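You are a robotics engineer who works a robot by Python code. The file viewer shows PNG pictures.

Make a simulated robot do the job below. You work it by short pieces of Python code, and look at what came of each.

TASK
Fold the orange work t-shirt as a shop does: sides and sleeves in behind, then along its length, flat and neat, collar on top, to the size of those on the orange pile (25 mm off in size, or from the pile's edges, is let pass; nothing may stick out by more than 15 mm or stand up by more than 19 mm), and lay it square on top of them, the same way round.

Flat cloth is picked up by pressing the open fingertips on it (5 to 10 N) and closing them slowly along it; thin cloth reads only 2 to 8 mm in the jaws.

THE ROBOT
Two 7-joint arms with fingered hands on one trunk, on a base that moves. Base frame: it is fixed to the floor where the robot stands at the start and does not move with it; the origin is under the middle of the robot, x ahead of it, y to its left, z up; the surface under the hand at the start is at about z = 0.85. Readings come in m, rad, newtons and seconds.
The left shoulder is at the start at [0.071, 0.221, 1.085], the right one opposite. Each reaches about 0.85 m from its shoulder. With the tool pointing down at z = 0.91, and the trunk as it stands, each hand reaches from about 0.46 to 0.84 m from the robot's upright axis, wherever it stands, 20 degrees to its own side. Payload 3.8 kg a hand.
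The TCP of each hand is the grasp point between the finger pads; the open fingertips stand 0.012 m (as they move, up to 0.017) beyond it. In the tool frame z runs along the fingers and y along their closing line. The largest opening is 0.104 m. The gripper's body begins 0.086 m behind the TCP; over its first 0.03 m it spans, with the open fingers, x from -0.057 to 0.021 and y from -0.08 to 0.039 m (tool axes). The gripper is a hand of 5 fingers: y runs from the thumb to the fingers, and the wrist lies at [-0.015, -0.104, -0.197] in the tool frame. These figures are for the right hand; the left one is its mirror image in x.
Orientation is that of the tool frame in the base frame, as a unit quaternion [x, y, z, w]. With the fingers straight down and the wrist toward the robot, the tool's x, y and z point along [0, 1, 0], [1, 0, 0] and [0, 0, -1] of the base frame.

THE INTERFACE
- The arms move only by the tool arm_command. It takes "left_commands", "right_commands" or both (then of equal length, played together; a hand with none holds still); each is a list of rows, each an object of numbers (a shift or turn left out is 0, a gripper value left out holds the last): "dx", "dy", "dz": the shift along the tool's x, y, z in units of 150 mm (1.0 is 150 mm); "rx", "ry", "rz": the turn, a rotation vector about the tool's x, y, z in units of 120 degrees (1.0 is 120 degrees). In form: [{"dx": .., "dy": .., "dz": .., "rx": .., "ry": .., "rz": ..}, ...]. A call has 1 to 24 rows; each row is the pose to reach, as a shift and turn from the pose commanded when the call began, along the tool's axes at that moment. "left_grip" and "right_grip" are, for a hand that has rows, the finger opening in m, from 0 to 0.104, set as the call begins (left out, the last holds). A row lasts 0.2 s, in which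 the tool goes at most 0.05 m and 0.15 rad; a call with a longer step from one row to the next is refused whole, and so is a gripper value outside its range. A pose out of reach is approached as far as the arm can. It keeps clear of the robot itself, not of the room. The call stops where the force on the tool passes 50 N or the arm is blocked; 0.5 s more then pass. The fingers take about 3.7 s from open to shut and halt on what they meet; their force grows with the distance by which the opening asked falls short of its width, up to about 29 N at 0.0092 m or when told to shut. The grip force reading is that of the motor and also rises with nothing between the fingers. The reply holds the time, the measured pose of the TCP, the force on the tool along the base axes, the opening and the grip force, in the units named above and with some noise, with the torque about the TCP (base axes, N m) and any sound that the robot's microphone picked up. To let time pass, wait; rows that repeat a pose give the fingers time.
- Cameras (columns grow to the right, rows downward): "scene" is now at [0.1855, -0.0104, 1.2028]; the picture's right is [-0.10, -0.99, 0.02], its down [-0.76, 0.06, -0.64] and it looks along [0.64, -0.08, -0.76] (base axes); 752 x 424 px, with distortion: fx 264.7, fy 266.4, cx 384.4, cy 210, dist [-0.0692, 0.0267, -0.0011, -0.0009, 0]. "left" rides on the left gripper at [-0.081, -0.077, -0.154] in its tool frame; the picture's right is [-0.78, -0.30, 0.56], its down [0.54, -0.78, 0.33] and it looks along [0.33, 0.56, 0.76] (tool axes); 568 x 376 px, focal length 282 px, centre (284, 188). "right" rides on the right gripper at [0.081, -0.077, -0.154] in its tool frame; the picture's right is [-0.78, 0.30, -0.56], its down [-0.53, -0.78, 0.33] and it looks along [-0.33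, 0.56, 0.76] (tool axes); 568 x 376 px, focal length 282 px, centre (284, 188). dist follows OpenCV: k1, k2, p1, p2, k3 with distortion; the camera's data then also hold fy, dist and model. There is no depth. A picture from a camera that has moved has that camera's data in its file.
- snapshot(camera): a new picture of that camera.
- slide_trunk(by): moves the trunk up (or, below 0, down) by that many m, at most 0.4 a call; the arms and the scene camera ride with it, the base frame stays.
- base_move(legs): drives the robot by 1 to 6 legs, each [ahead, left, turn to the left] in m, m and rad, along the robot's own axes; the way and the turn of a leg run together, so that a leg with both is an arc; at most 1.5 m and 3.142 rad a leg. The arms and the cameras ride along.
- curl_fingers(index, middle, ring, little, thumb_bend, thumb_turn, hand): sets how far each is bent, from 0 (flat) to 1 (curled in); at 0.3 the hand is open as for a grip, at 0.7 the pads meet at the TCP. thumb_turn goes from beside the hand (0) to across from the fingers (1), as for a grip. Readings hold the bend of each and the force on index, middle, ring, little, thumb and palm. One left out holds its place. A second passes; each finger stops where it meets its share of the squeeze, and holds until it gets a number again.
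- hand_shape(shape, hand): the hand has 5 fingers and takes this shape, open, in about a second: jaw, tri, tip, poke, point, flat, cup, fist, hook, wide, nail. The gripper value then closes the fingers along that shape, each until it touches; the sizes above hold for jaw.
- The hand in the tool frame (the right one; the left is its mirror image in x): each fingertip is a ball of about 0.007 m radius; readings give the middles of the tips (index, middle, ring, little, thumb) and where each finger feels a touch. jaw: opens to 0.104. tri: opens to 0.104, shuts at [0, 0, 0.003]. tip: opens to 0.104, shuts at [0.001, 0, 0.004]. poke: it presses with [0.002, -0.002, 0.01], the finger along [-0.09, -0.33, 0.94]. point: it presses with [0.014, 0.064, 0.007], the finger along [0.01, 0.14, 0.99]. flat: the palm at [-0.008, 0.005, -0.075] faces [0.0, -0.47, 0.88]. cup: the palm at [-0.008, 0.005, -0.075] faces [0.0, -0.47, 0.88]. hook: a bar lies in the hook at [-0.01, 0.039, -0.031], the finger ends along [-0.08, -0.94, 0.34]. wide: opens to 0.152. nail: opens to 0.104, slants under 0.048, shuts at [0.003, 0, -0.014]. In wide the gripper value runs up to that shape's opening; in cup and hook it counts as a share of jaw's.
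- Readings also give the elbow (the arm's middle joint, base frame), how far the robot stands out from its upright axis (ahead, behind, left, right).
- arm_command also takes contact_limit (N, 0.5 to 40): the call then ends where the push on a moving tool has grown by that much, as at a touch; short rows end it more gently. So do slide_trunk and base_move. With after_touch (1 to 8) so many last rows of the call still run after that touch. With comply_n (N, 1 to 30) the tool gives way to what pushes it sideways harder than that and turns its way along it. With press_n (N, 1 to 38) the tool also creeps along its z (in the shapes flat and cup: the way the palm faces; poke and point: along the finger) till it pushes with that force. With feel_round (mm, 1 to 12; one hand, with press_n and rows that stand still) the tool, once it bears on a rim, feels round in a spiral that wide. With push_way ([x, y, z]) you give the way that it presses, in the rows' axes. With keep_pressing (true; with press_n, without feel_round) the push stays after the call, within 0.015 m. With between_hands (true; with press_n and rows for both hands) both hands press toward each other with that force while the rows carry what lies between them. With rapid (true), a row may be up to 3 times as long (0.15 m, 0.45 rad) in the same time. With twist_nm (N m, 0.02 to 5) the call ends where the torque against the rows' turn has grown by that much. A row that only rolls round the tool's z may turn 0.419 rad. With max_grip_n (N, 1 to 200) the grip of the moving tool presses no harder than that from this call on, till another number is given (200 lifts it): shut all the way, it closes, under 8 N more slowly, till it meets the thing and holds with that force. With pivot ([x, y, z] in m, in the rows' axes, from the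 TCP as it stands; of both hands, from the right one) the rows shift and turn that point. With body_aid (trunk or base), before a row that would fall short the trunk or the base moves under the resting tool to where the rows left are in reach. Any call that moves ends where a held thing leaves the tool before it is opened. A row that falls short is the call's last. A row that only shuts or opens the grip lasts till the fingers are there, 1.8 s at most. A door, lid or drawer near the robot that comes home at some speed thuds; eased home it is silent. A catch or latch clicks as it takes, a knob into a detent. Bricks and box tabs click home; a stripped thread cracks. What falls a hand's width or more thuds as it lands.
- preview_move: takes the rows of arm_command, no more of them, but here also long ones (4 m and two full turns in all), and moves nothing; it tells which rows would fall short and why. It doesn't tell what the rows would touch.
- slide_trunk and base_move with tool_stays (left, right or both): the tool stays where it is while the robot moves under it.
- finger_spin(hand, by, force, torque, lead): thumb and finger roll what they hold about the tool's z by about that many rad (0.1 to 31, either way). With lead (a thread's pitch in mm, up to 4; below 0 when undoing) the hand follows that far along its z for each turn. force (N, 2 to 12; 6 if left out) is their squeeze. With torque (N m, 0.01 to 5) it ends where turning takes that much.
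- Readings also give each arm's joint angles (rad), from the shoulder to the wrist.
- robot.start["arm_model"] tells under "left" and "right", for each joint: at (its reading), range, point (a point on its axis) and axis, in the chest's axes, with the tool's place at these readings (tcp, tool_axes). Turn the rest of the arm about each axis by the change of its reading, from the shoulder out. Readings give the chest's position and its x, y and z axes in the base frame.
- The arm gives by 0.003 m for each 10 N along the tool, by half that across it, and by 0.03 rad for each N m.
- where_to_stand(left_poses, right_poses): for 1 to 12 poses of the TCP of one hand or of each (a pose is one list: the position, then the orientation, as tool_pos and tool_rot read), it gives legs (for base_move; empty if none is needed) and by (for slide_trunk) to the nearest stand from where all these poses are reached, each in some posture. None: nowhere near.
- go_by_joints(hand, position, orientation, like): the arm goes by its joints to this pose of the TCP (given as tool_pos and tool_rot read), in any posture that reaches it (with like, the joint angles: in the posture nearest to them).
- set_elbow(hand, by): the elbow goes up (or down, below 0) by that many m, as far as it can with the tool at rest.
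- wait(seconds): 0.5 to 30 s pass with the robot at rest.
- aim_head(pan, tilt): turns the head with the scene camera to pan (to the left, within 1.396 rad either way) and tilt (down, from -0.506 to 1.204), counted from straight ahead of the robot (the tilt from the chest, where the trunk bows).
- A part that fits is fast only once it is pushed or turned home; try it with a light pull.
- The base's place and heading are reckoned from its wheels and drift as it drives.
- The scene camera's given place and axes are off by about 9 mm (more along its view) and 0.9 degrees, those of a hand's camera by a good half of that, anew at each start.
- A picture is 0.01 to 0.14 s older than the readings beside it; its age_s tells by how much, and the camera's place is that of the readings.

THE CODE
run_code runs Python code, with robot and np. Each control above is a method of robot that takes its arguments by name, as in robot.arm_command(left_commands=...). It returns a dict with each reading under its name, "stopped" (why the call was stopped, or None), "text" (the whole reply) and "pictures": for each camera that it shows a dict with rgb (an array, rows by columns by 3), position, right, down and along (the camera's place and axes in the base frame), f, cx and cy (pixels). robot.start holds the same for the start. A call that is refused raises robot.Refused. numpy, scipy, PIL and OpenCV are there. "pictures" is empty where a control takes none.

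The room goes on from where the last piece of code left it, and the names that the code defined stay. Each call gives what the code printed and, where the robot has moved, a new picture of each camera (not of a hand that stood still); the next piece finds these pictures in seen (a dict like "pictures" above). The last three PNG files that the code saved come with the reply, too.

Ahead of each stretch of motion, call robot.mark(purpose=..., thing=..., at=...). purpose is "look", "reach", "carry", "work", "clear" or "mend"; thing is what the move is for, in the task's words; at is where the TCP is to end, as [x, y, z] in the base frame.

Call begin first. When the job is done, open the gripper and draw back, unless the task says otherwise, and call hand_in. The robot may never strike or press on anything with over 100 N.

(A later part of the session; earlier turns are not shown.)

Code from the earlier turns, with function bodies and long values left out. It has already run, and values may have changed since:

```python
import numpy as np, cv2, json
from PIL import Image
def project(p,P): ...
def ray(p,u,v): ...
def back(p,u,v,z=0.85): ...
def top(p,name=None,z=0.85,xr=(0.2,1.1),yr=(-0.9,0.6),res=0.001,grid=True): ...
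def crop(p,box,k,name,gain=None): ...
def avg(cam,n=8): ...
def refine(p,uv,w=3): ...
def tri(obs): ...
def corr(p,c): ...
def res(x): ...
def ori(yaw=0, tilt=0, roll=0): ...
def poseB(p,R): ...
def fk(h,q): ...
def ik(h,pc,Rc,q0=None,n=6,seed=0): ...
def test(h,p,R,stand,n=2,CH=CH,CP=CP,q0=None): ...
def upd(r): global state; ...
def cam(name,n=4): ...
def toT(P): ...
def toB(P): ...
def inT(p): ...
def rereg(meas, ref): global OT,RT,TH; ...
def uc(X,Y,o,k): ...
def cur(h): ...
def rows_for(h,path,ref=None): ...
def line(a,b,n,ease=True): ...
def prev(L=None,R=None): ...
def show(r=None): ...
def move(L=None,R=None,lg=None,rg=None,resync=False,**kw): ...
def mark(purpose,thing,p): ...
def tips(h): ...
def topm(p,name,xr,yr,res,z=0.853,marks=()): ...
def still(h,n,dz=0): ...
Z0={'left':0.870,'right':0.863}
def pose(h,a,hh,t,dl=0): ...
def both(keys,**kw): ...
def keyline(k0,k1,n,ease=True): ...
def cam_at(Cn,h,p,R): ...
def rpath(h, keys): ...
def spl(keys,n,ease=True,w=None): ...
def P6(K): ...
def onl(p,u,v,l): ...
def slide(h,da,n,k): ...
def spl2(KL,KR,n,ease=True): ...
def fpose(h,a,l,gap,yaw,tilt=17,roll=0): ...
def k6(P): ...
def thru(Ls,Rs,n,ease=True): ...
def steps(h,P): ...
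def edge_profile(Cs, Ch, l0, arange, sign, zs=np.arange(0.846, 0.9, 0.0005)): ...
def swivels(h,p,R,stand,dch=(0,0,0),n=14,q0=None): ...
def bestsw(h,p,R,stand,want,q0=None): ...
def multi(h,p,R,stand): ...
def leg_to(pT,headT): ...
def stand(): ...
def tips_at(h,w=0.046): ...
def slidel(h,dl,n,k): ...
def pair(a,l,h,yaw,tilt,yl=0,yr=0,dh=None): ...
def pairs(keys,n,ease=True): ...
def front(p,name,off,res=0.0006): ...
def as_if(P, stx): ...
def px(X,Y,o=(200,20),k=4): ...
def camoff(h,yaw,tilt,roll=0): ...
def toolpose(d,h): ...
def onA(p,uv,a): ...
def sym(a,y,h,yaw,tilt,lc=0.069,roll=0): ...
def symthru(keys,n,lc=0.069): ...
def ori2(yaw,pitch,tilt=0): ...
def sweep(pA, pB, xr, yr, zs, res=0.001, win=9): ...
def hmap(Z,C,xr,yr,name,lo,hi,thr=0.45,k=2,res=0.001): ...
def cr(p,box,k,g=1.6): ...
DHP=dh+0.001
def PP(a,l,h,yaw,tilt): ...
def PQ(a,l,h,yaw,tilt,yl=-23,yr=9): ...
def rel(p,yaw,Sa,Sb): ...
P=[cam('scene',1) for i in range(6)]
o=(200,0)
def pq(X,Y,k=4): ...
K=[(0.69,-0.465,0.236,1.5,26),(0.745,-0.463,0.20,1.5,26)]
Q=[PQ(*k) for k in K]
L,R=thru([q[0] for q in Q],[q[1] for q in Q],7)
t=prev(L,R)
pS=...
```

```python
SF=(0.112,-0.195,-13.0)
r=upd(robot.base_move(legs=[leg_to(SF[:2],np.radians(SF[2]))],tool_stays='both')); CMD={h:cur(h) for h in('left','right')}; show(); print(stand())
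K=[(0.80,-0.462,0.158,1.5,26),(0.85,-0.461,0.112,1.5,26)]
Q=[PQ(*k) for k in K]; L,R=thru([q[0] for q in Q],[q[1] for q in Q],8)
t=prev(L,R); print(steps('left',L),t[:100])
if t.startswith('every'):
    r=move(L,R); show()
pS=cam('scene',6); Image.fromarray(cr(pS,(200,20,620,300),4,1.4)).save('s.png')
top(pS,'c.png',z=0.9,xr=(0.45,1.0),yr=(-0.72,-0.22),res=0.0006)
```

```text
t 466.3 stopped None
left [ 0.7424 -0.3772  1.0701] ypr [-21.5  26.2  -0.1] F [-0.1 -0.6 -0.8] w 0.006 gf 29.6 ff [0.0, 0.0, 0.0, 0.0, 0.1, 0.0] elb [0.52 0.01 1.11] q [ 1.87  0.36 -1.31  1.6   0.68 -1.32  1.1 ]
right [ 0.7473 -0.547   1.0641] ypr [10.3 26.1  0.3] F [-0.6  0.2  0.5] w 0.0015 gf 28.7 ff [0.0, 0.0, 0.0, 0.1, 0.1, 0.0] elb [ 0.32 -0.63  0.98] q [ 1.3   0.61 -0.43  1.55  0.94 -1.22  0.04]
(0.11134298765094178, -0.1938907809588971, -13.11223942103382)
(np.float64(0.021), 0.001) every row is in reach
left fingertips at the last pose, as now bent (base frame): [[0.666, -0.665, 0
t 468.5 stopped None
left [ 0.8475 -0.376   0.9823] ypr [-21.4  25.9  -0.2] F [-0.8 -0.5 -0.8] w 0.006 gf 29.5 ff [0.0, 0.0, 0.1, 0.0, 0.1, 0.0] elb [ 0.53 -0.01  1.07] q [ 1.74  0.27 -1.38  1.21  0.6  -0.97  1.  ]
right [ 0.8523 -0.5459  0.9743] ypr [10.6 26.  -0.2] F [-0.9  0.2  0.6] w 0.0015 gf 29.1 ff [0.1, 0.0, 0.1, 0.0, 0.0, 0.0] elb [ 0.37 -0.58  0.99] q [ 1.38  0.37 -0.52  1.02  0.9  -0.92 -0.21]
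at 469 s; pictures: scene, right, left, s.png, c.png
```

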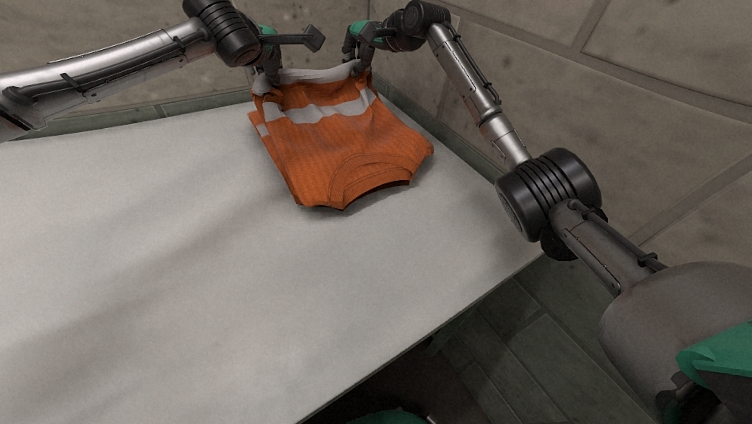

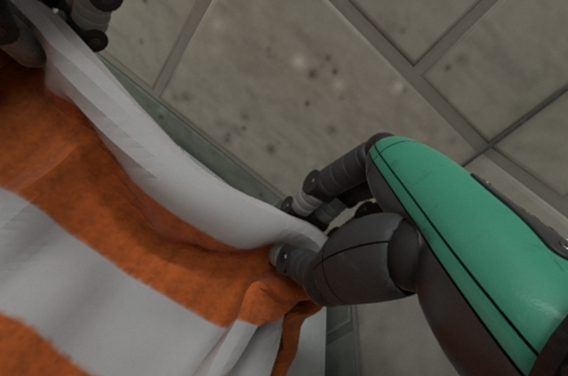

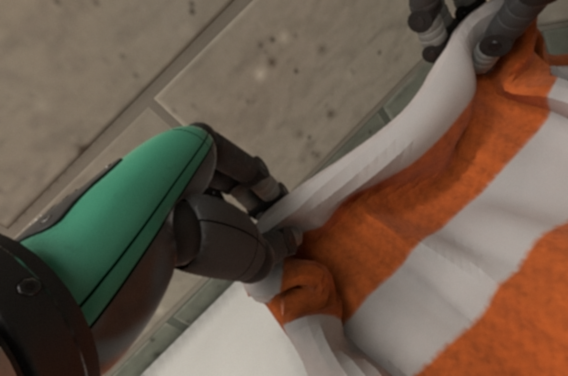

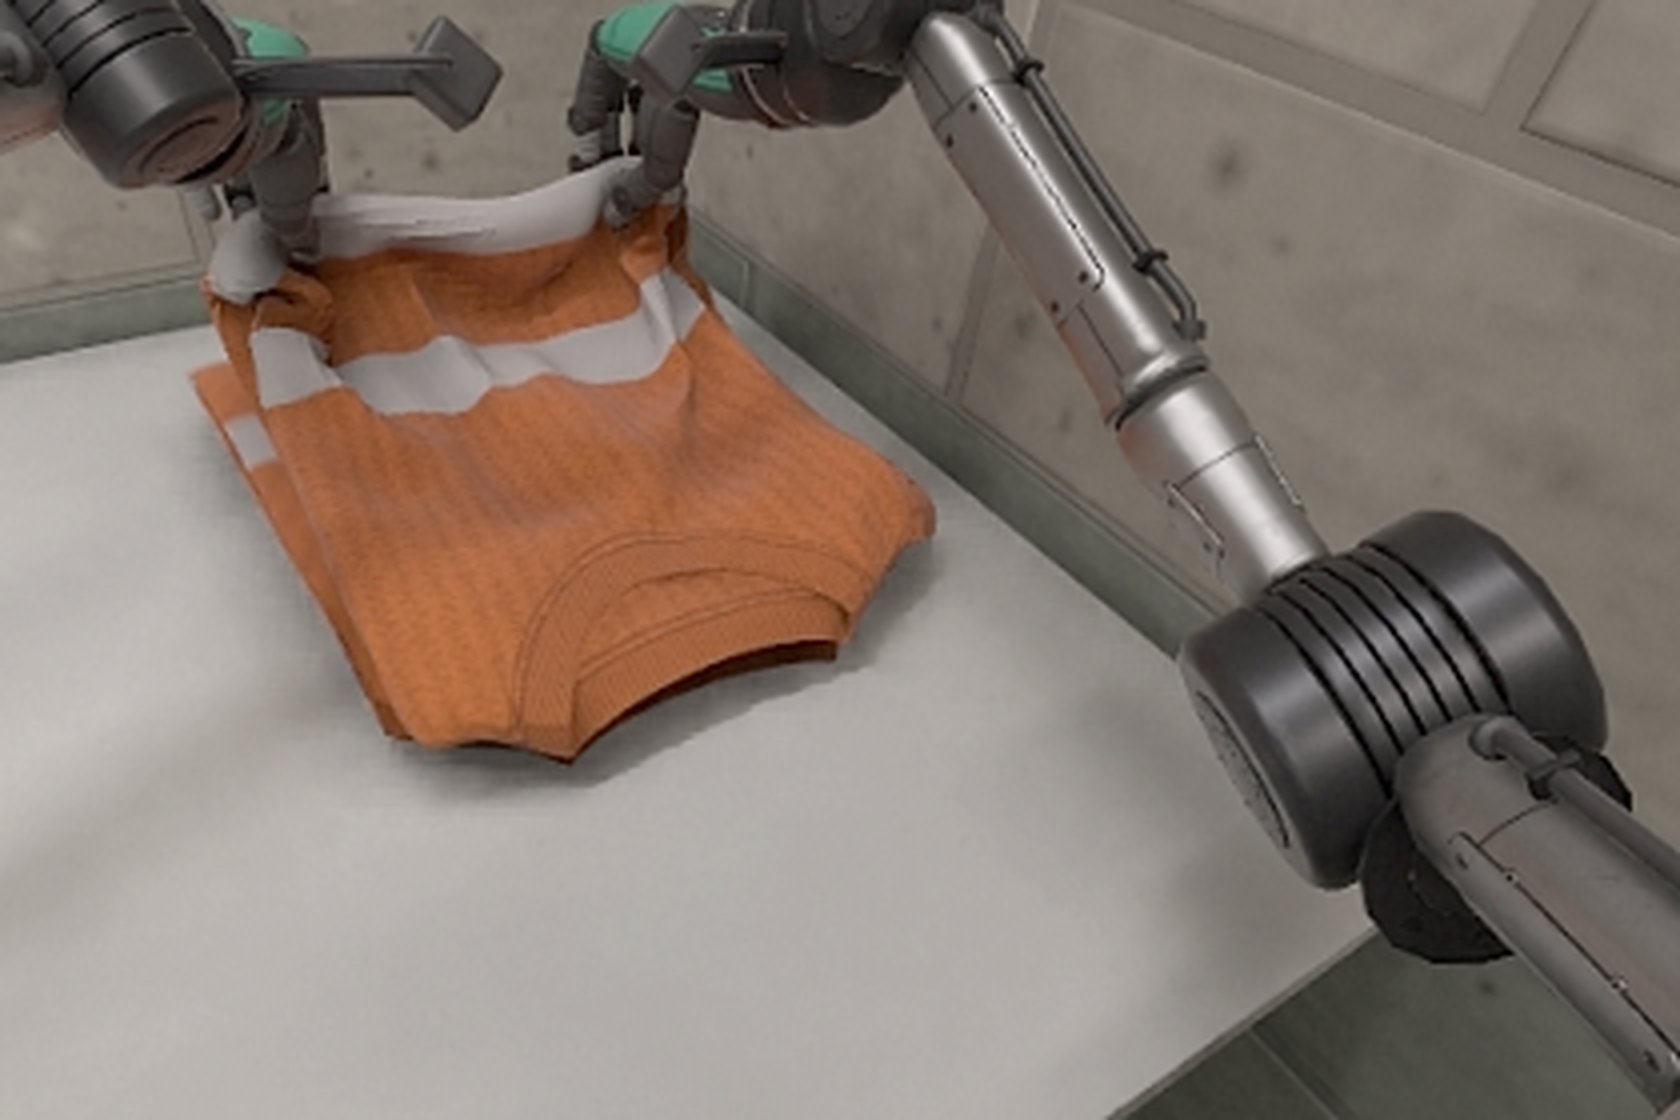

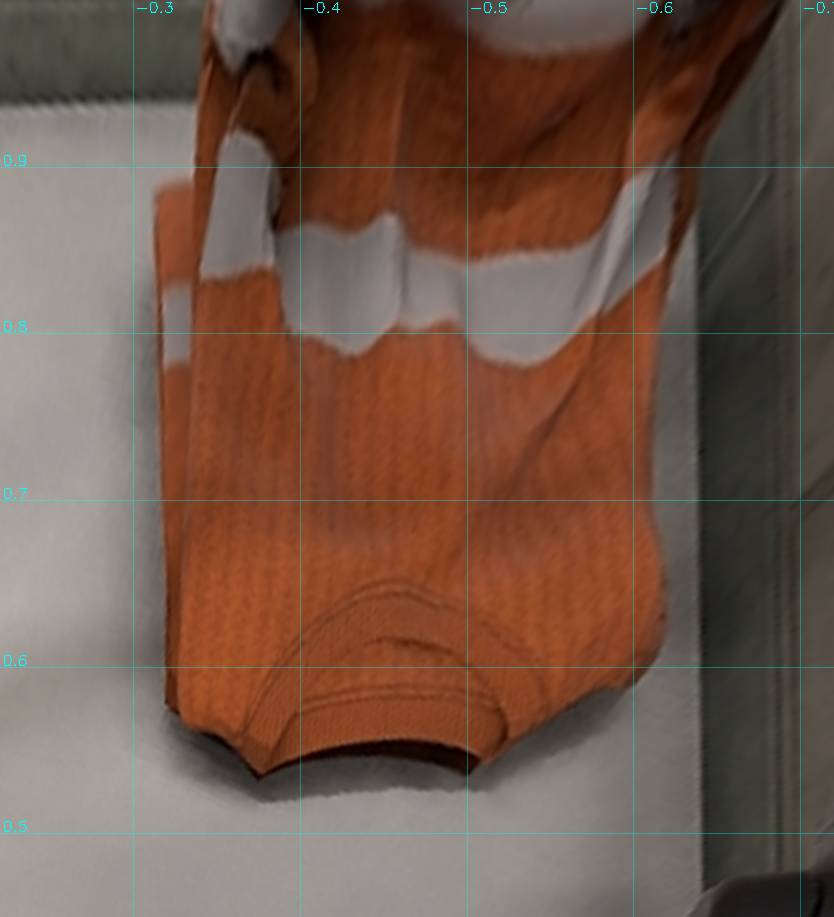

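```python
DHP+=0.0015
K=[(0.873,-0.458,0.08,1.5,24),(0.886,-0.456,0.052,1.5,20)]
Q=[PQ(*k,yl=-20,yr=12) for k in K]; L,R=thru([q[0] for q in Q],[q[1] for q in Q],6)
t=prev(L,R); print(steps('left',L),t[:100])
if t.startswith('every'):
    r=move(L,R); show()
pS=cam('scene',6); Image.fromarray(cr(pS,(220,40,480,240),6,1.4)).save('s.png')
top(pS,'c.png',z=0.9,xr=(0.45,1.0),yr=(-0.72,-0.22),res=0.0006)
```

```text
(np.float64(0.014), 0.029) every row is in reach
left fingertips at the last pose, as now bent (base frame): [[0.702, -0.671, 0
t 471.0 stopped None
left [ 0.884  -0.369   0.9216] ypr [-18.5  20.1   0. ] F [-1.1 -1.1  0.9] w 0.006 gf 28.7 ff [0.0, 0.0, 0.0, 0.0, 0.1, 0.0] elb [ 0.52 -0.05  1.05] q [ 1.68  0.14 -1.37  0.89  0.66 -0.88  0.88]
right [ 0.8879 -0.5421  0.9159] ypr [13.6 20.   0. ] F [-0.   0.1  3.1] w 0.0015 gf 29.1 ff [0.0, 0.0, 0.0, 0.1, 0.0, 0.0] elb [ 0.41 -0.52  1.06] q [ 1.62  0.13 -0.5   0.32  1.04 -0.8  -0.63]
at 471 s; pictures: scene, right, left, s.png, c.png
```

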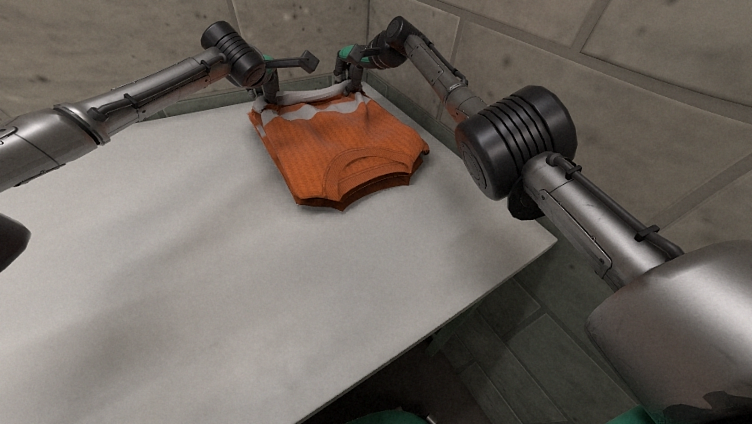

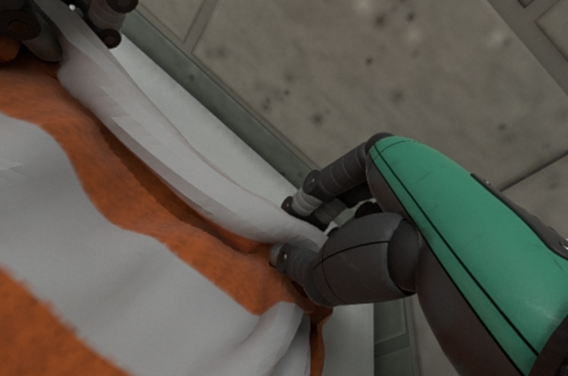

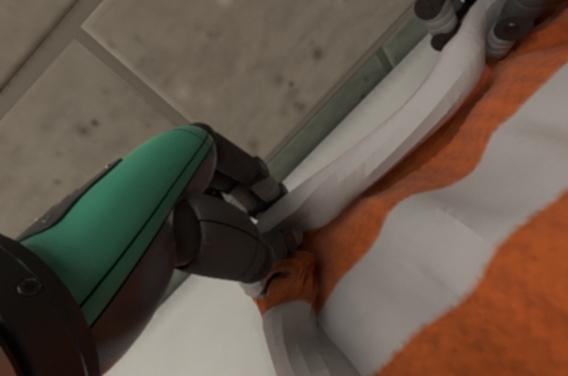

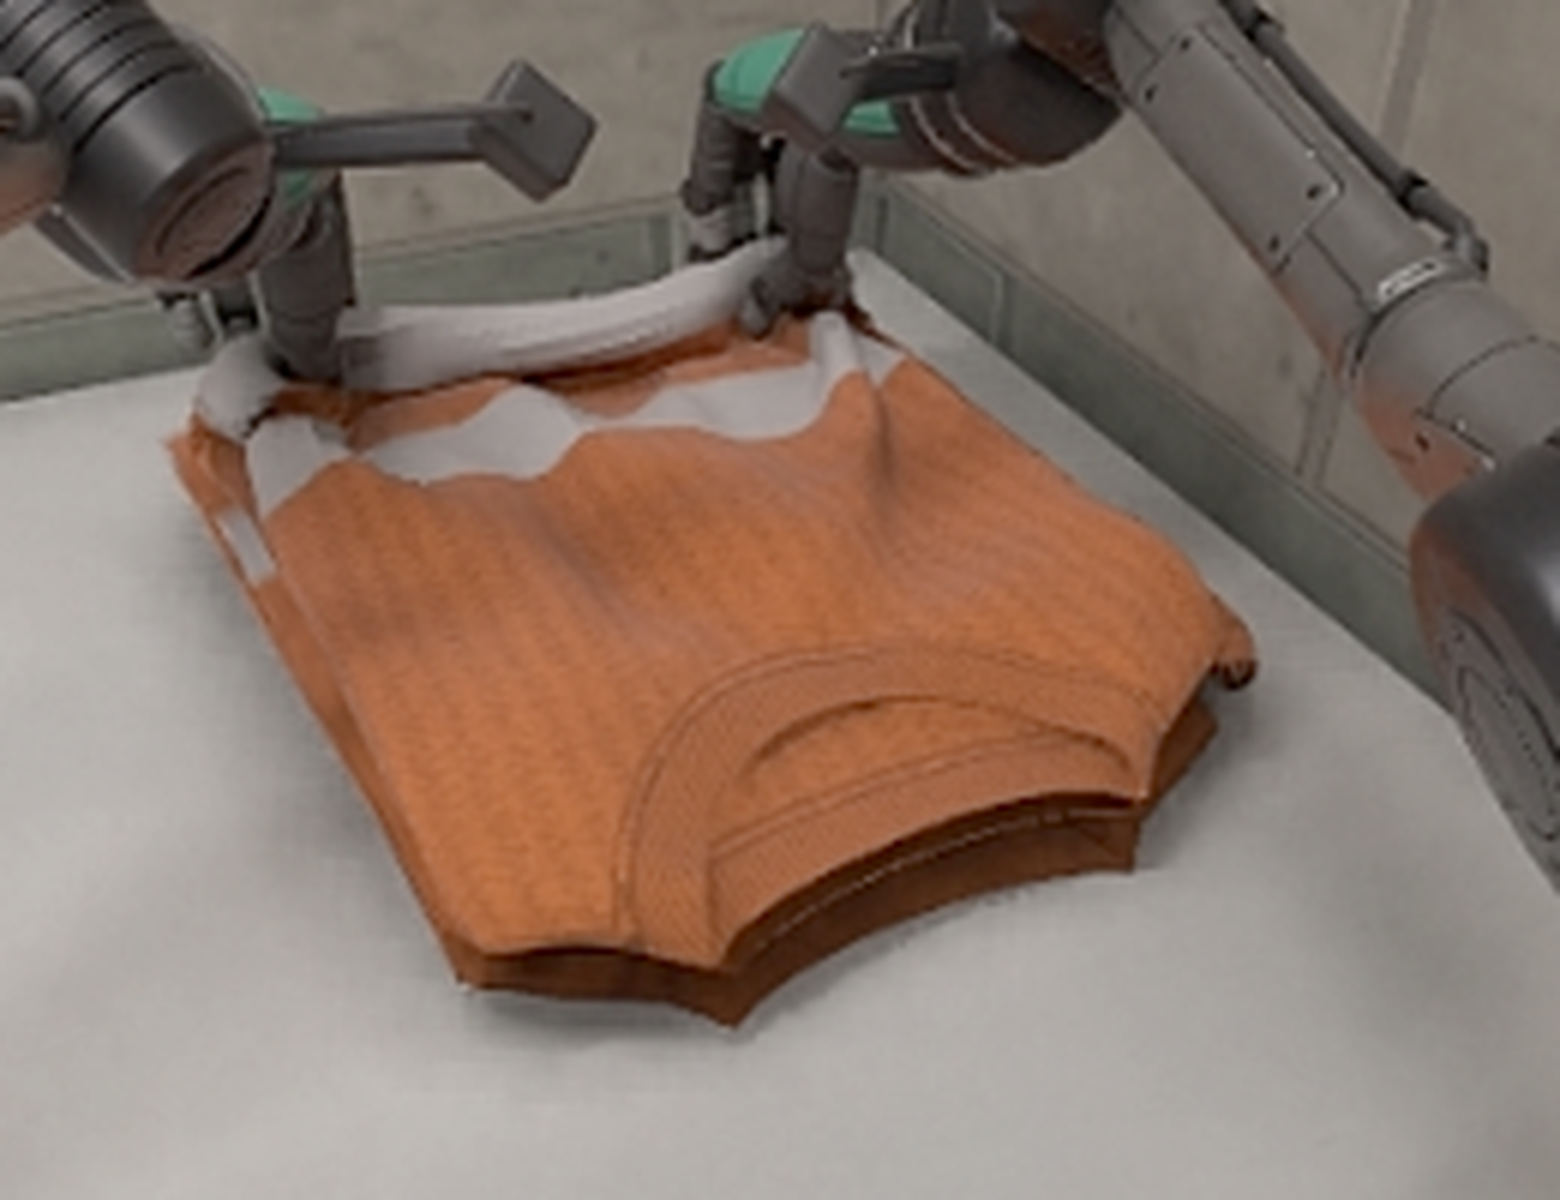

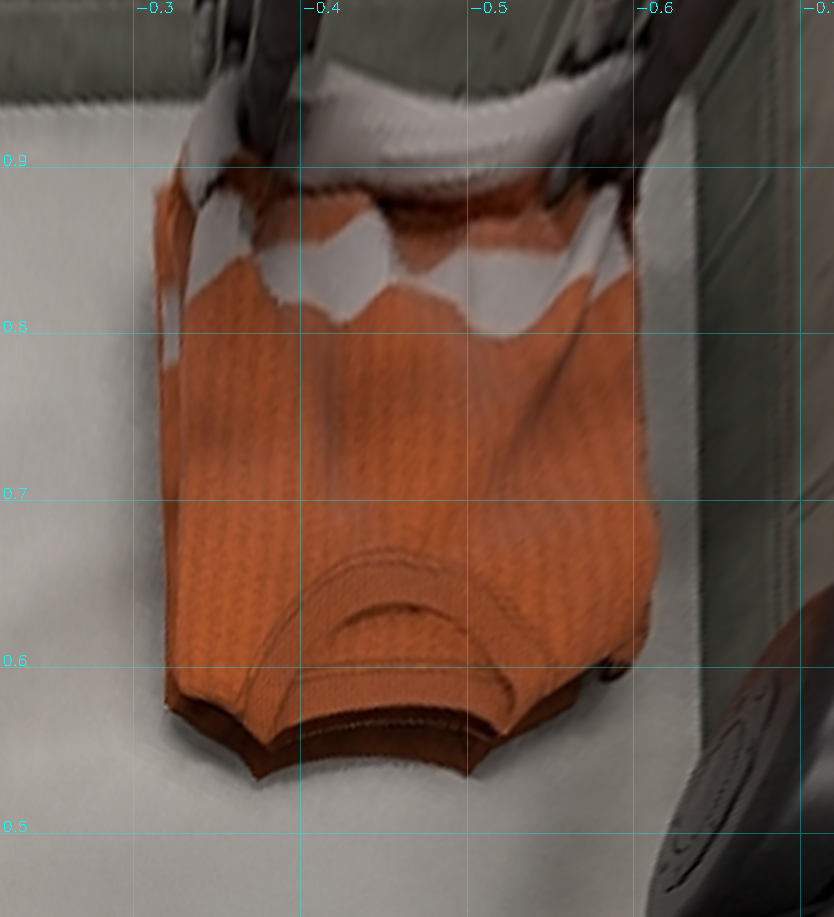

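```python
mark('clear','orange work t-shirt',[0.86,-0.37,0.99])
K=[(0.887,-0.456,0.054,1.5,21),(0.888,-0.456,0.057,1.5,21),(0.889,-0.456,0.060,1.5,22),(0.890,-0.456,0.063,1.5,22),(0.891,-0.456,0.066,1.5,23),(0.892,-0.456,0.069,1.5,23),(0.892,-0.456,0.072,1.5,24),(0.892,-0.456,0.076,1.5,24),(0.892,-0.456,0.082,1.5,24),(0.891,-0.456,0.092,1.5,24),(0.888,-0.456,0.108,1.5,23),(0.88,-0.456,0.125,1.5,21)]
Q=[PQ(*k,yl=-20,yr=12) for k in K]; L=[q[0] for q in Q]; R=[q[1] for q in Q]
t=prev(L,R); print(steps('left',L),t[:250])
if t.startswith('every'):
    r=move(L,R,lg=0.06,rg=0.06); show()
pS=cam('scene',6); Image.fromarray(cr(pS,(220,40,480,240),6,1.4)).save('s.png')
top(pS,'c.png',z=0.9,xr=(0.45,1.0),yr=(-0.72,-0.22),res=0.0006)
```

```text
(np.float64(0.019), 0.035) every row is in reach
left fingertips at the last pose, as now bent (base frame): [[0.697, -0.669, 0.996], [0.706, -0.656, 0.995], [0.712, -0.64, 0.996], [0.719, -0.626, 1.009], [0.686, -0.655, 0.993]]
right fingertips at the last pose, as now bent (
t 474.7 stopped None
left [ 0.8776 -0.369   0.9951] ypr [-18.6  20.9  -0.1] F [-0.1 -0.5 -0.3] w 0.0606 gf 0.0 ff [0.0, 0.0, 0.0, 0.0, 0.0, 0.1] elb [ 0.52 -0.05  1.09] q [ 1.8   0.15 -1.34  0.93  0.74 -0.99  0.83]
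right [ 0.8825 -0.5426  0.9877] ypr [13.3 21.2  0.1] F [-0.1  0.2  0.8] w 0.0609 gf 0.1 ff [0.1, 0.1, 0.1, 0.0, 0.0, 0.0] elb [ 0.41 -0.53  1.06] q [ 1.65  0.19 -0.52  0.52  0.98 -0.93 -0.46]
at 475 s; pictures: scene, right, left, s.png, c.png
```

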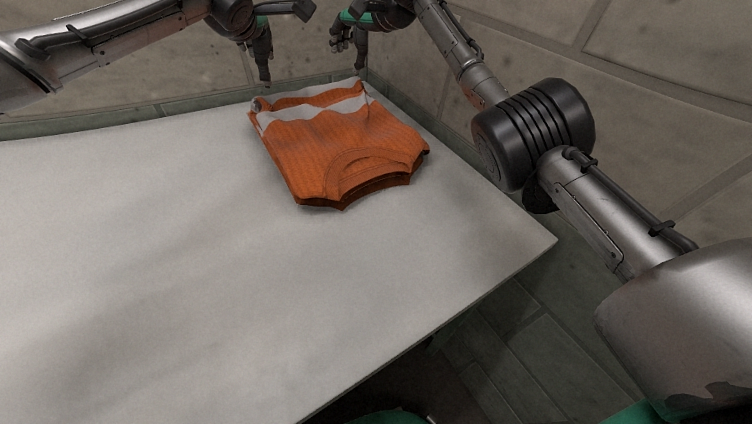

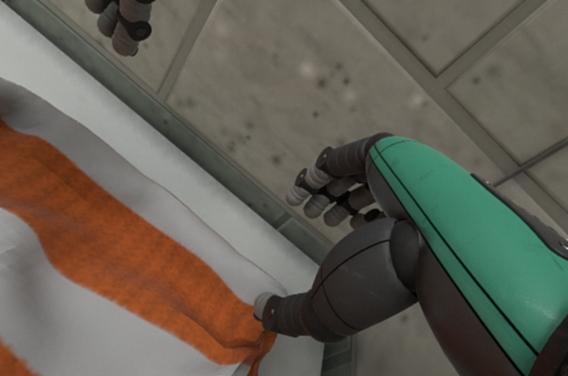

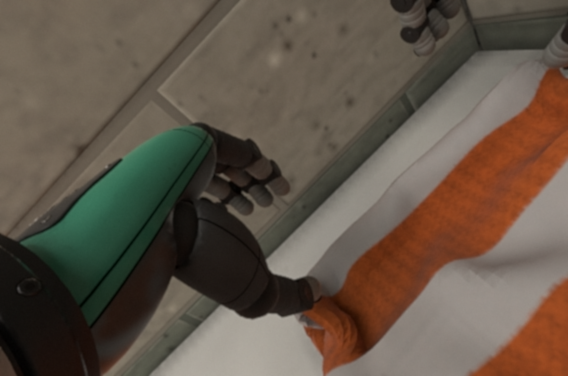

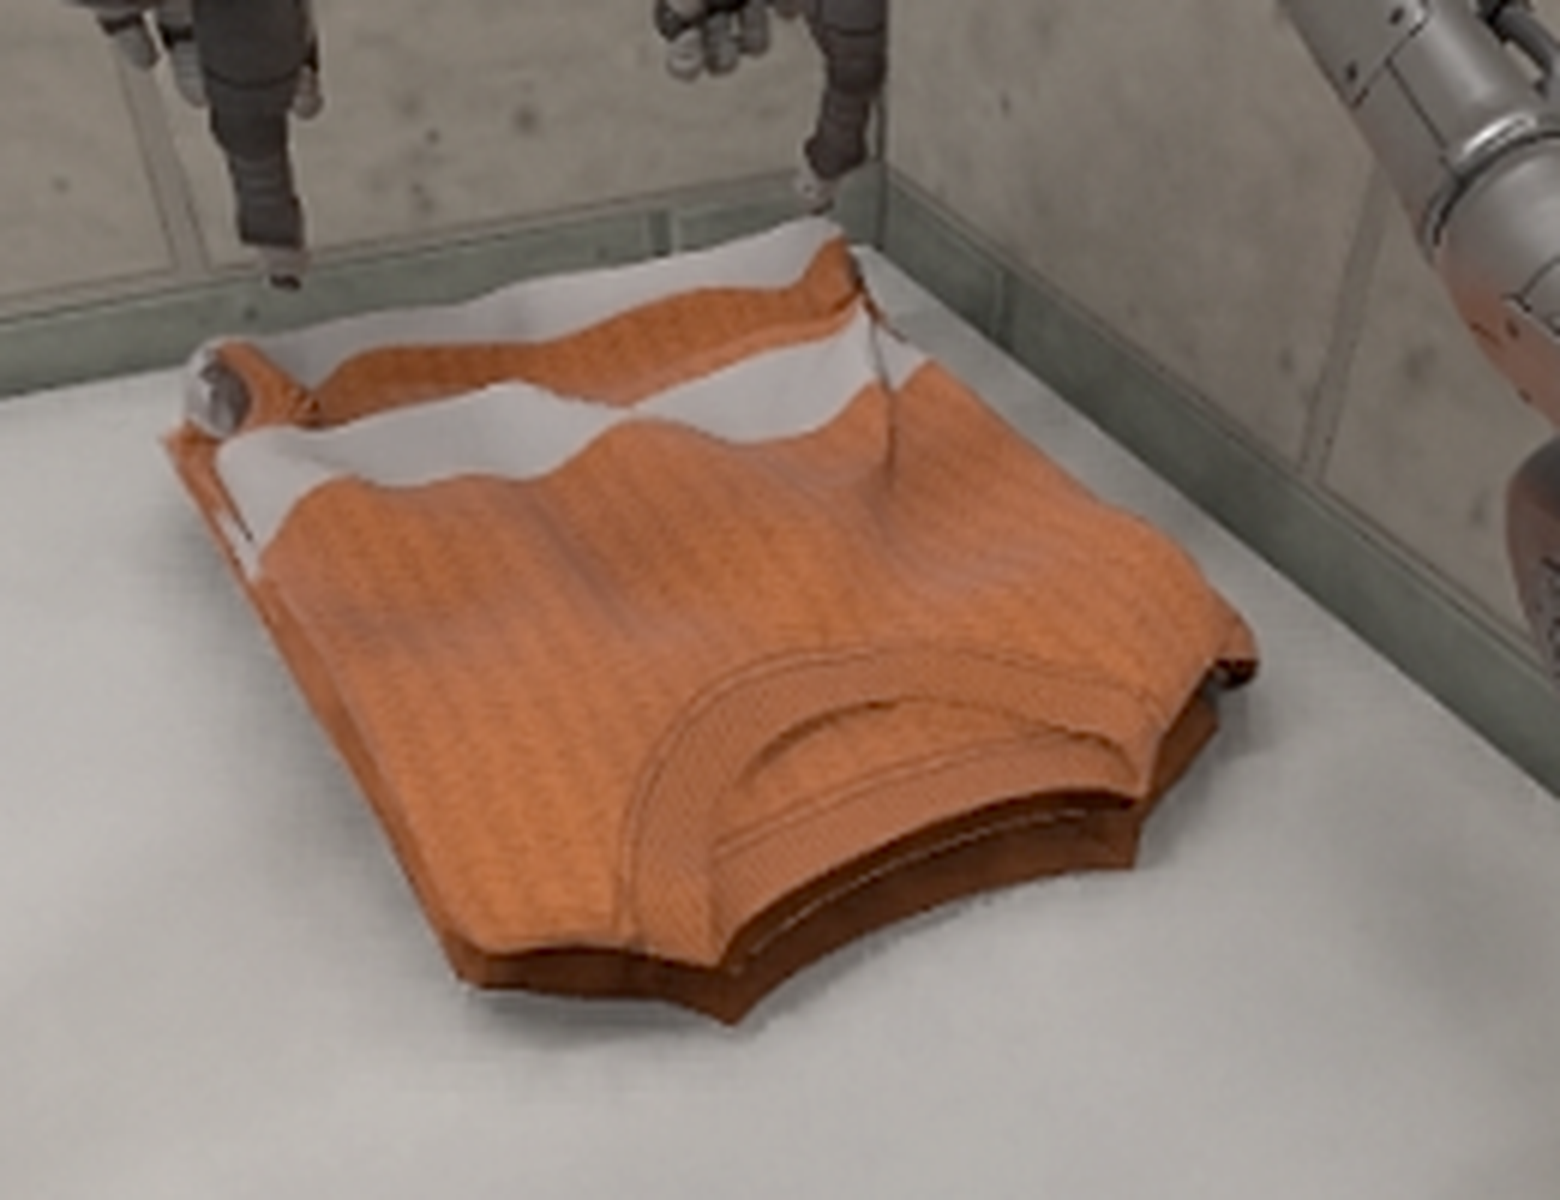

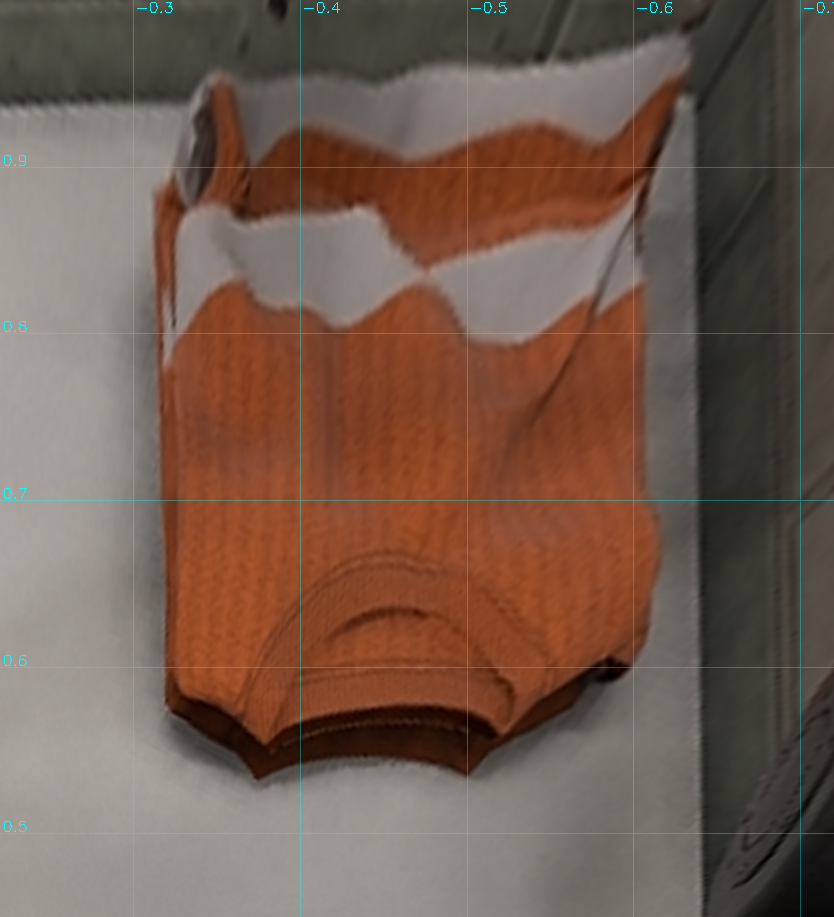

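```python
V=[dict(S=cam('scene',12),L=cam('left',12),R=cam('right',12))]
pS,pL,pR=V[0]['S'],V[0]['L'],V[0]['R']
for z in (0.91,):
    a=top(pL,None,z=z,xr=(0.76,1.0),yr=(-0.64,-0.28),res=0.0005)
    b=top(pR,None,z=z,xr=(0.76,1.0),yr=(-0.64,-0.28),res=0.0005)
    c=top(pS,None,z=z,xr=(0.76,1.0),yr=(-0.64,-0.28),res=0.0005)
xr=(0.78,0.98); yr=(-0.64,-0.28)
Z,C=sweep(pL,pR,xr,yr,np.arange(0.86,0.96,0.001),win=8)
im=hmap(Z,C,xr,yr,None,0.88,0.95,thr=0.4,k=2)
d=np.zeros_like(a); d[40:40+im.shape[0],:im.shape[1]]=im[:,:d.shape[1]]
Image.fromarray(np.vstack([np.hstack([a,b]),np.hstack([c,d])])).save('c.png')
Image.fromarray(np.hstack([cr(pL,(230,30,568,376),3,1.4),cr(pR,(0,30,338,376),3,1.4)])).save('h.png')
print(pL['position'],pR['position'],pS['position'])
```

```text
[ 0.73215493 -0.40402307  1.10695187] [ 0.7427805  -0.49547311  1.10551458] [ 0.28334233 -0.26661469  1.20179704]
at 475 s; pictures: c.png
```

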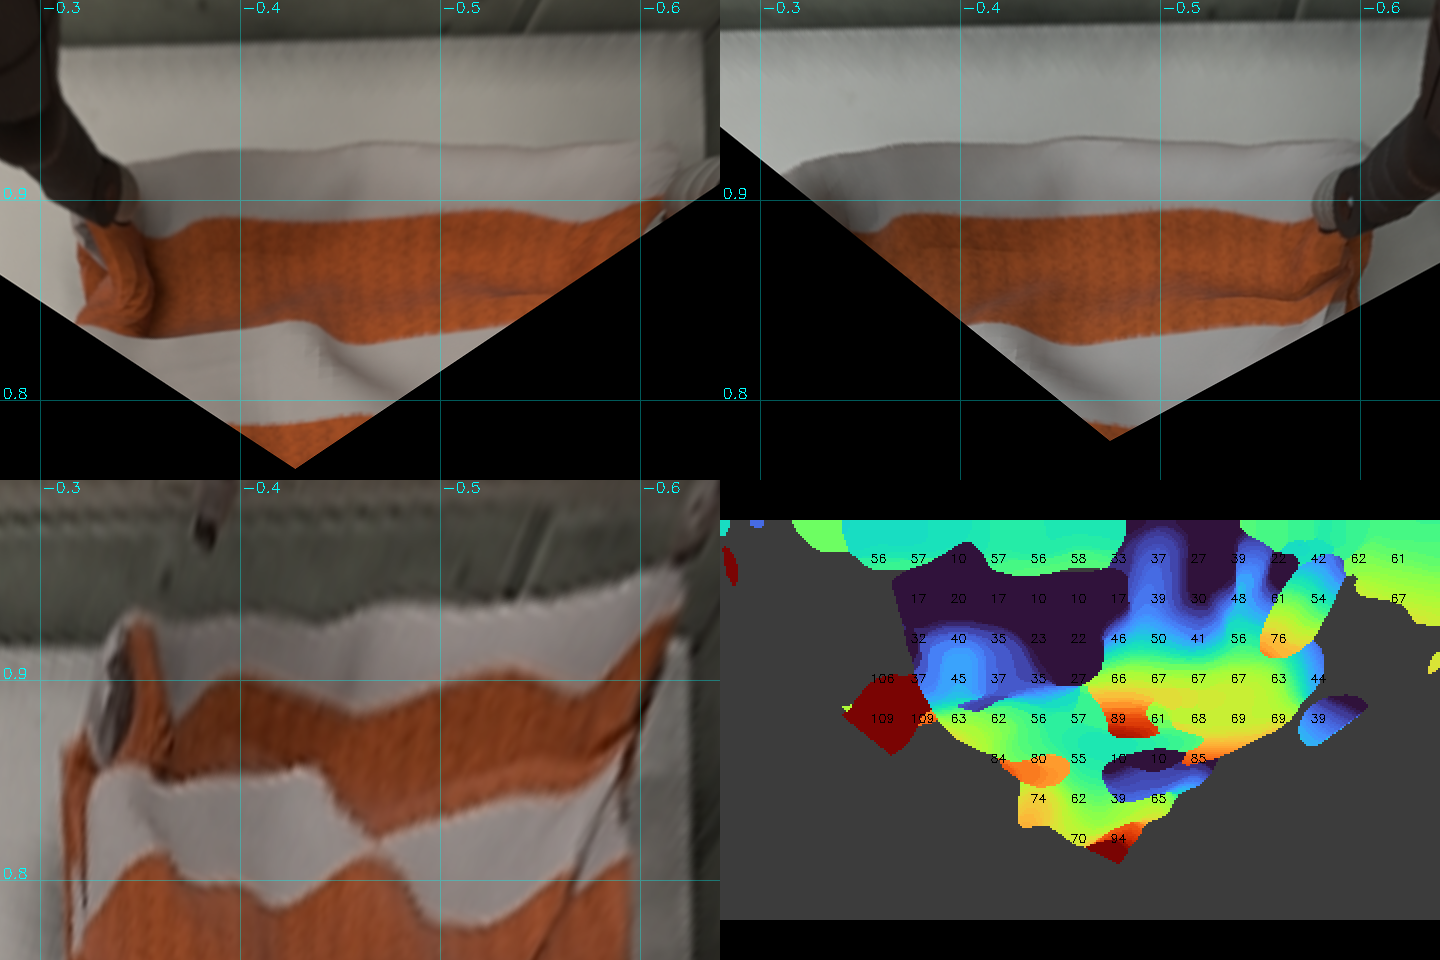

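```python
def sat(p):
    a=p['rgb'].astype('f4'); return (a[...,0]-a[...,2])/(a.sum(2)+10)
def samp(im,uv): 
    uv=np.asarray(uv,'f4').reshape(1,-1,2); return cv2.remap(im,uv[...,0],uv[...,1],cv2.INTER_LINEAR,borderValue=np.nan)[0]
def edges(p,S,l,z,ar=(0.74,0.97)):
    A=np.arange(ar[0],ar[1],0.0005); uv,zz=project(p,np.stack([A,np.full_like(A,l),np.full_like(A,z)],-1)); s=samp(S,uv)-0.2
    out=[]
    for i in np.where(s[:-1]*s[1:]<0)[0]: out.append((A[i]+0.0005*s[i]/(s[i]-s[i+1]),1 if s[i]>0 else -1))
    return out
def edgeheights(pH,pS,ls,want):
    SH_,SS=sat(pH),sat(pS); res=[]
    for l in ls:
        row=[]
        for (a0,sg) in want:
            best=None; prev_=None
            for z in np.arange(0.88,0.965,0.001):
                eh=[e[0] for e in edges(pH,SH_,l,z) if e[1]==sg and abs(e[0]-a0)<0.03]
                if not eh: continue
                ah=min(eh,key=lambda x:abs(x-a0))
                es=[e[0] for e in edges(pS,SS,l,z) if e[1]==sg]
                if not es: continue
                d=min((x-ah for x in es),key=abs)
                if abs(d)<0.003 and (best is None or abs(d)<best[0]) and abs(z-0.915)<0.04: best=(abs(d),z,ah)
            row.append('   --      ' if best is None else f'a{best[2]:.3f} z{(best[1]-0.85)*1000:3.0f}')
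        print(f'{l:.3f}',' | '.join(row))
ls=np.arange(-0.32,-0.615,-0.015)
print('left cam'); edgeheights(pL,pS,ls[:14],[(0.79,1),(0.835,-1),(0.89,1)])
print('right cam'); edgeheights(pR,pS,ls[6:],[(0.79,1),(0.835,-1),(0.89,1)])
```

```text
left cam
-0.320    --       | a0.850 z 35 | a0.879 z 55
-0.335    --       | a0.828 z 77 | a0.913 z 31
-0.350    --       | a0.824 z 76 | a0.872 z 82
-0.365    --       | a0.826 z 72 | a0.881 z 61
-0.380    --       | a0.826 z 74 | a0.888 z 63
-0.395 a0.786 z 66 | a0.828 z 74 | a0.885 z 68
-0.410 a0.787 z 61 | a0.831 z 72 | a0.885 z 67
-0.425 a0.789 z 59 | a0.834 z 72 | a0.886 z 64
-0.440 a0.788 z 67 | a0.832 z 68 | a0.889 z 60
-0.455 a0.789 z 72 | a0.827 z 62 | a0.893 z 56
-0.470    --       | a0.831 z 55 | a0.895 z 55
-0.485    --       | a0.833 z 57 | a0.893 z 59
-0.500    --       | a0.835 z 59 | a0.891 z 63
-0.515    --       | a0.835 z 61 | a0.890 z 66
right cam
-0.410    --       | a0.833 z 71 | a0.887 z 66
-0.425    --       | a0.833 z 72 | a0.889 z 62
-0.440    --       | a0.829 z 69 | a0.892 z 59
-0.455    --       | a0.827 z 62 | a0.896 z 55
-0.470 a0.787 z 69 | a0.832 z 55 | a0.897 z 54
-0.485 a0.786 z 62 | a0.833 z 57 | a0.895 z 58
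-0.500    --       | a0.833 z 59 | a0.893 z 62
-0.515    --       | a0.834 z 61 | a0.892 z 65
-0.530    --       | a0.835 z 64 | a0.888 z 68
-0.545    --       | a0.836 z 64 | a0.887 z 66
-0.560    --       | a0.835 z 65 | a0.886 z 64
-0.575    --       | a0.839 z 74 | a0.863 z 90
-0.590    --       | a0.850 z 61 |    --      
-0.605    --       |    --       | a0.892 z 48
at 475 s; pictures: none, as the robot has not moved
```

```python
mark('look','orange work t-shirt on the pile',[0.70,-0.37,1.02])
def views(n=8): return dict(S=cam('scene',n),L=cam('left',n),R=cam('right',n))
Q=[PQ(0.80,-0.452,0.15,0,4,-20,12)]; L,R=thru([q[0] for q in Q],[q[1] for q in Q],5)
t=prev(L,R); print(t[:200])
if t.startswith('every'):
    r=move(L,R); show(); V.append(views())
    PL=(np.array([0.69,-0.375,Z0['left']+0.15]),ori(-20,-3))
    L=thru([PL],[CMD['right']],5)[0]
    t=prev(L); print(t[:200])
    if t.startswith('every'):
        r=move(L); show(); V.append(dict(L=cam('left',8)))
ims=[top(p,None,z=0.91,xr=(0.52,0.98),yr=(-0.66,-0.27),res=0.0007) for p in (V[1]['L'],V[1]['R'],V[2]['L'])]
Image.fromarray(np.hstack(ims)).save('c.png')
```

```text
every row is in reach
left fingertips at the last pose, as now bent (base frame): [[0.642, -0.653, 1.018], [0.653, -0.641, 1.018], [0.664, -0.629, 1.022], [0.675, -0.618, 1.034], [0.589, -0.6, 1.014]]
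t 476.3 stopped None
left [ 0.7993 -0.3651  1.0201] ypr [-20.1   4.    0.3] F [ 0.2 -0.3 -0.1] w 0.0606 gf 0.1 ff [0.1, 0.0, 0.0, 0.0, 0.1, 0.1] elb [ 0.52 -0.05  1.11] q [ 1.88  0.14 -1.28  1.    1.01 -1.33  0.71]
right [ 0.8    -0.5386  1.0129] ypr [12.2  4.1 -0. ] F [0.4 0.  1. ] w 0.0609 gf 0.1 ff [0.0, 0.1, 0.1, 0.0, 0.0, 0.0] elb [ 0.39 -0.57  1.06] q [ 1.64  0.33 -0.64  0.87  0.92 -1.38 -0.16]
every row is in reach
left fingertips at the last pose, as now bent (base frame): [[0.535, -0.623, 1.014], [0.546, -0.61, 1.014], [0.558, -0.599, 1.018], [0.57, -0.589, 1.029], [0.483, -0.569, 1.019]]
t 477.9 stopped None
left [ 0.6892 -0.3746  1.0196] ypr [-19.8  -3.2  -0.1] F [ 0.  -0.6 -0.4] w 0.0606 gf 0.0 ff [0.1, 0.0, 0.0, 0.0, 0.0, 0.1] elb [ 0.52 -0.03  1.11] q [ 1.88  0.21 -1.25  1.36  1.08 -1.59  0.96]
right [ 0.8    -0.5385  1.0131] ypr [12.2  4.1 -0. ] F [0.3 0.  0.8] w 0.0609 gf 0.0 ff [0.0, 0.0, 0.0, 0.1, 0.0, 0.0] elb [ 0.39 -0.56  1.06] q [ 1.64  0.33 -0.64  0.87  0.92 -1.38 -0.16]
at 478 s; pictures: scene, right, left, c.png
```

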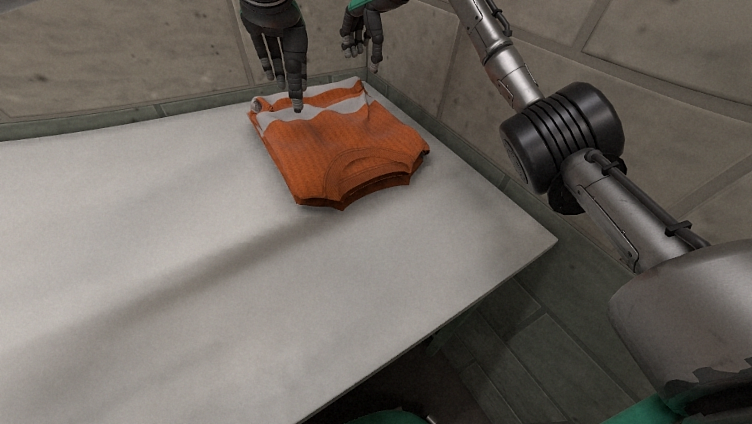

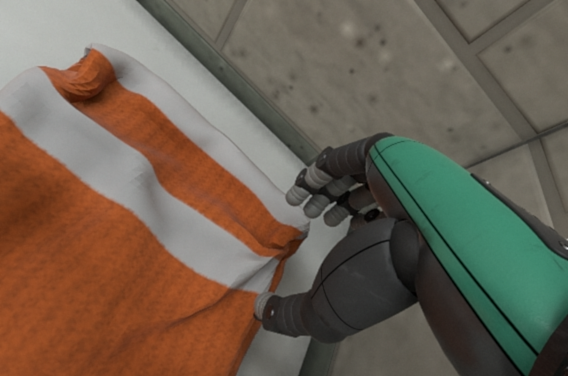

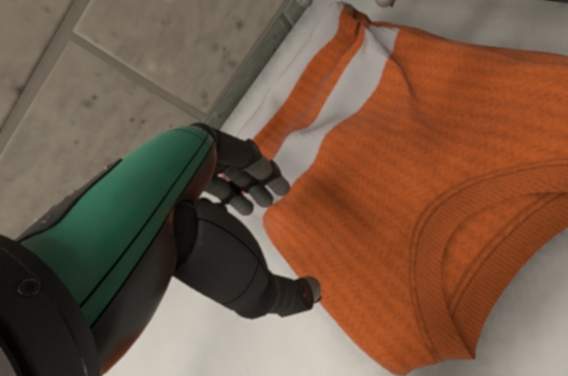

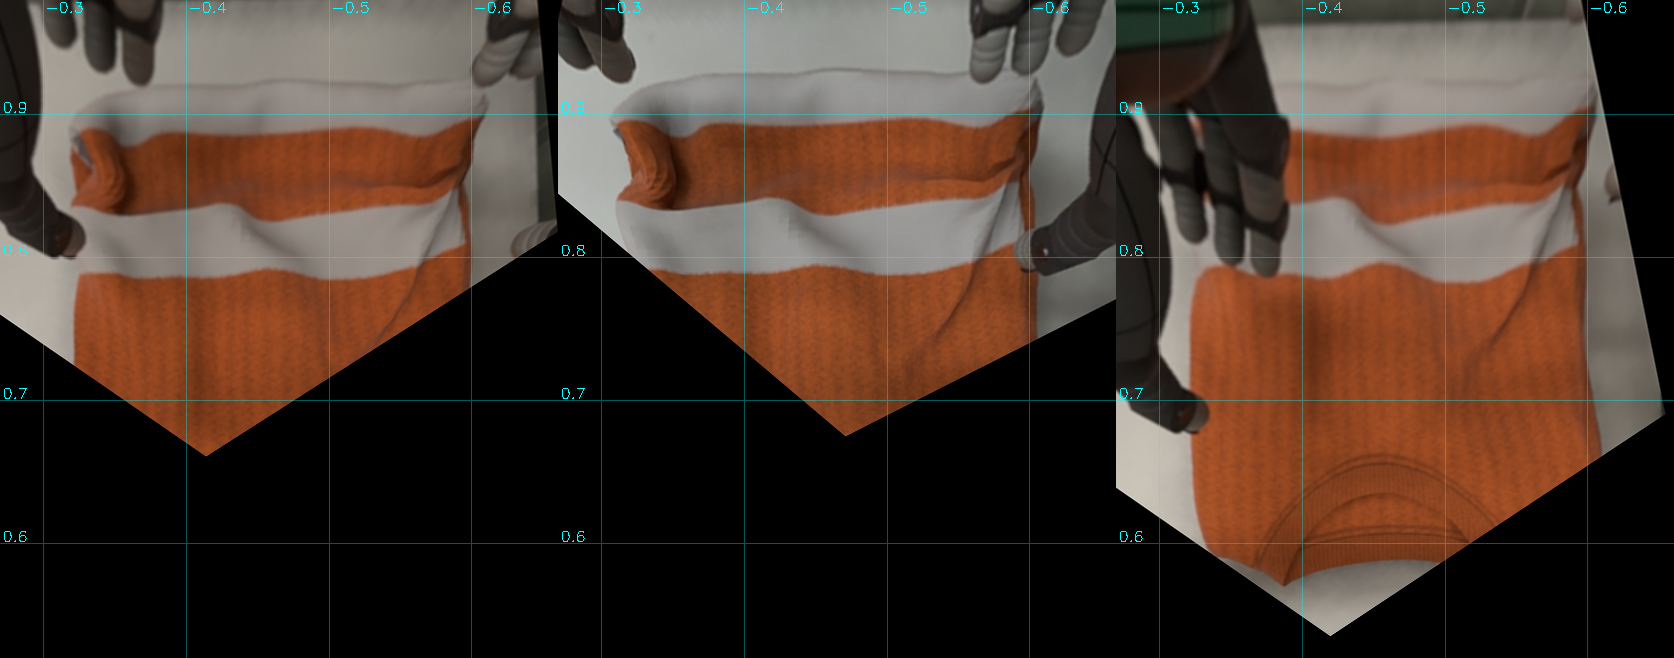

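```python
def handmask(p,h):
    m=np.ones(p['rgb'].shape[:2],'u1')
    if h in 'LR':
        poly=np.array([[0,235],[120,140],[195,115],[265,135],[305,185],[330,290],[300,320],[240,322],[180,290],[110,376],[0,376]])
        if h=='R': poly=np.c_[568-poly[:,0],poly[:,1]+12]
        cv2.fillPoly(m,[poly.astype('i4')],0)
        if h=='R': cv2.fillPoly(m,[np.array([[245,270],[330,270],[330,345],[245,330]])],0)
    a=p['rgb'].astype(int); dark=(a.max(2)<55).astype('u1'); m[cv2.dilate(dark,np.ones((5,5),'u1'))>0]=0
    return m
def msweep(Vs,xr,yr,zs,res=0.001,win=7,s1=0.8,s2=4,pairs_=None):
    xs=np.arange(xr[1],xr[0],-res); ys=np.arange(yr[1],yr[0],-res); X,Y=np.meshgrid(xs,ys,indexing='ij')
    G=[np.log(p['rgb'].astype('f4').sum(2)+10) for p,h in Vs]; M=[handmask(p,h).astype('f4') for p,h in Vs]
    f=lambda x:cv2.GaussianBlur(x,(0,0),win); S=[];N=[]
    for z in zs:
        I=[];K=[]
        for (p,h),g,m in zip(Vs,G,M):
            uv,zz=project(p,np.stack([X,Y,np.full_like(X,z)],-1)); uv=uv.astype('f4'); uv[zz<0.02]=-9
            v=cv2.remap(g,uv[...,0],uv[...,1],cv2.INTER_CUBIC,borderMode=cv2.BORDER_REPLICATE); k=cv2.remap(m,uv[...,0],uv[...,1],cv2.INTER_LINEAR)
            k=(cv2.GaussianBlur(k,(0,0),3)>0.97).astype('f4')
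            v=cv2.GaussianBlur(v,(0,0),s1)-cv2.GaussianBlur(v,(0,0),s2); v=v/np.sqrt(cv2.GaussianBlur(v*v,(0,0),3)+1e-5)
            I.append(v*k);K.append(k)
        num=0;den=0
        for i in range(len(Vs)):
            for j in range(i+1,len(Vs)):
                if pairs_ and (i,j) not in pairs_: continue
                num=num+I[i]*I[j]; den=den+K[i]*K[j]
        num=f(num);den=f(den); S.append(num/(den+0.3));N.append(den)
    S=np.array(S); return zs[S.argmax(0)],S.max(0),S
VS=[(V[0]['L'],'L'),(V[0]['R'],'R'),(V[1]['L'],'L'),(V[1]['R'],'R'),(V[2]['L'],'L'),(V[0]['S'],'S')]
xr=(0.54,0.95); yr=(-0.63,-0.29)
Z,C,S=msweep(VS,xr,yr,np.arange(0.875,0.95,0.001))
im=hmap(Z,C,xr,yr,'s.png',0.88,0.945,thr=0.12,k=3); print(np.percentile(C,[10,50,90]))
```

```text
[0.00562157 0.2913557  0.45775265]
at 478 s; pictures: s.png
```

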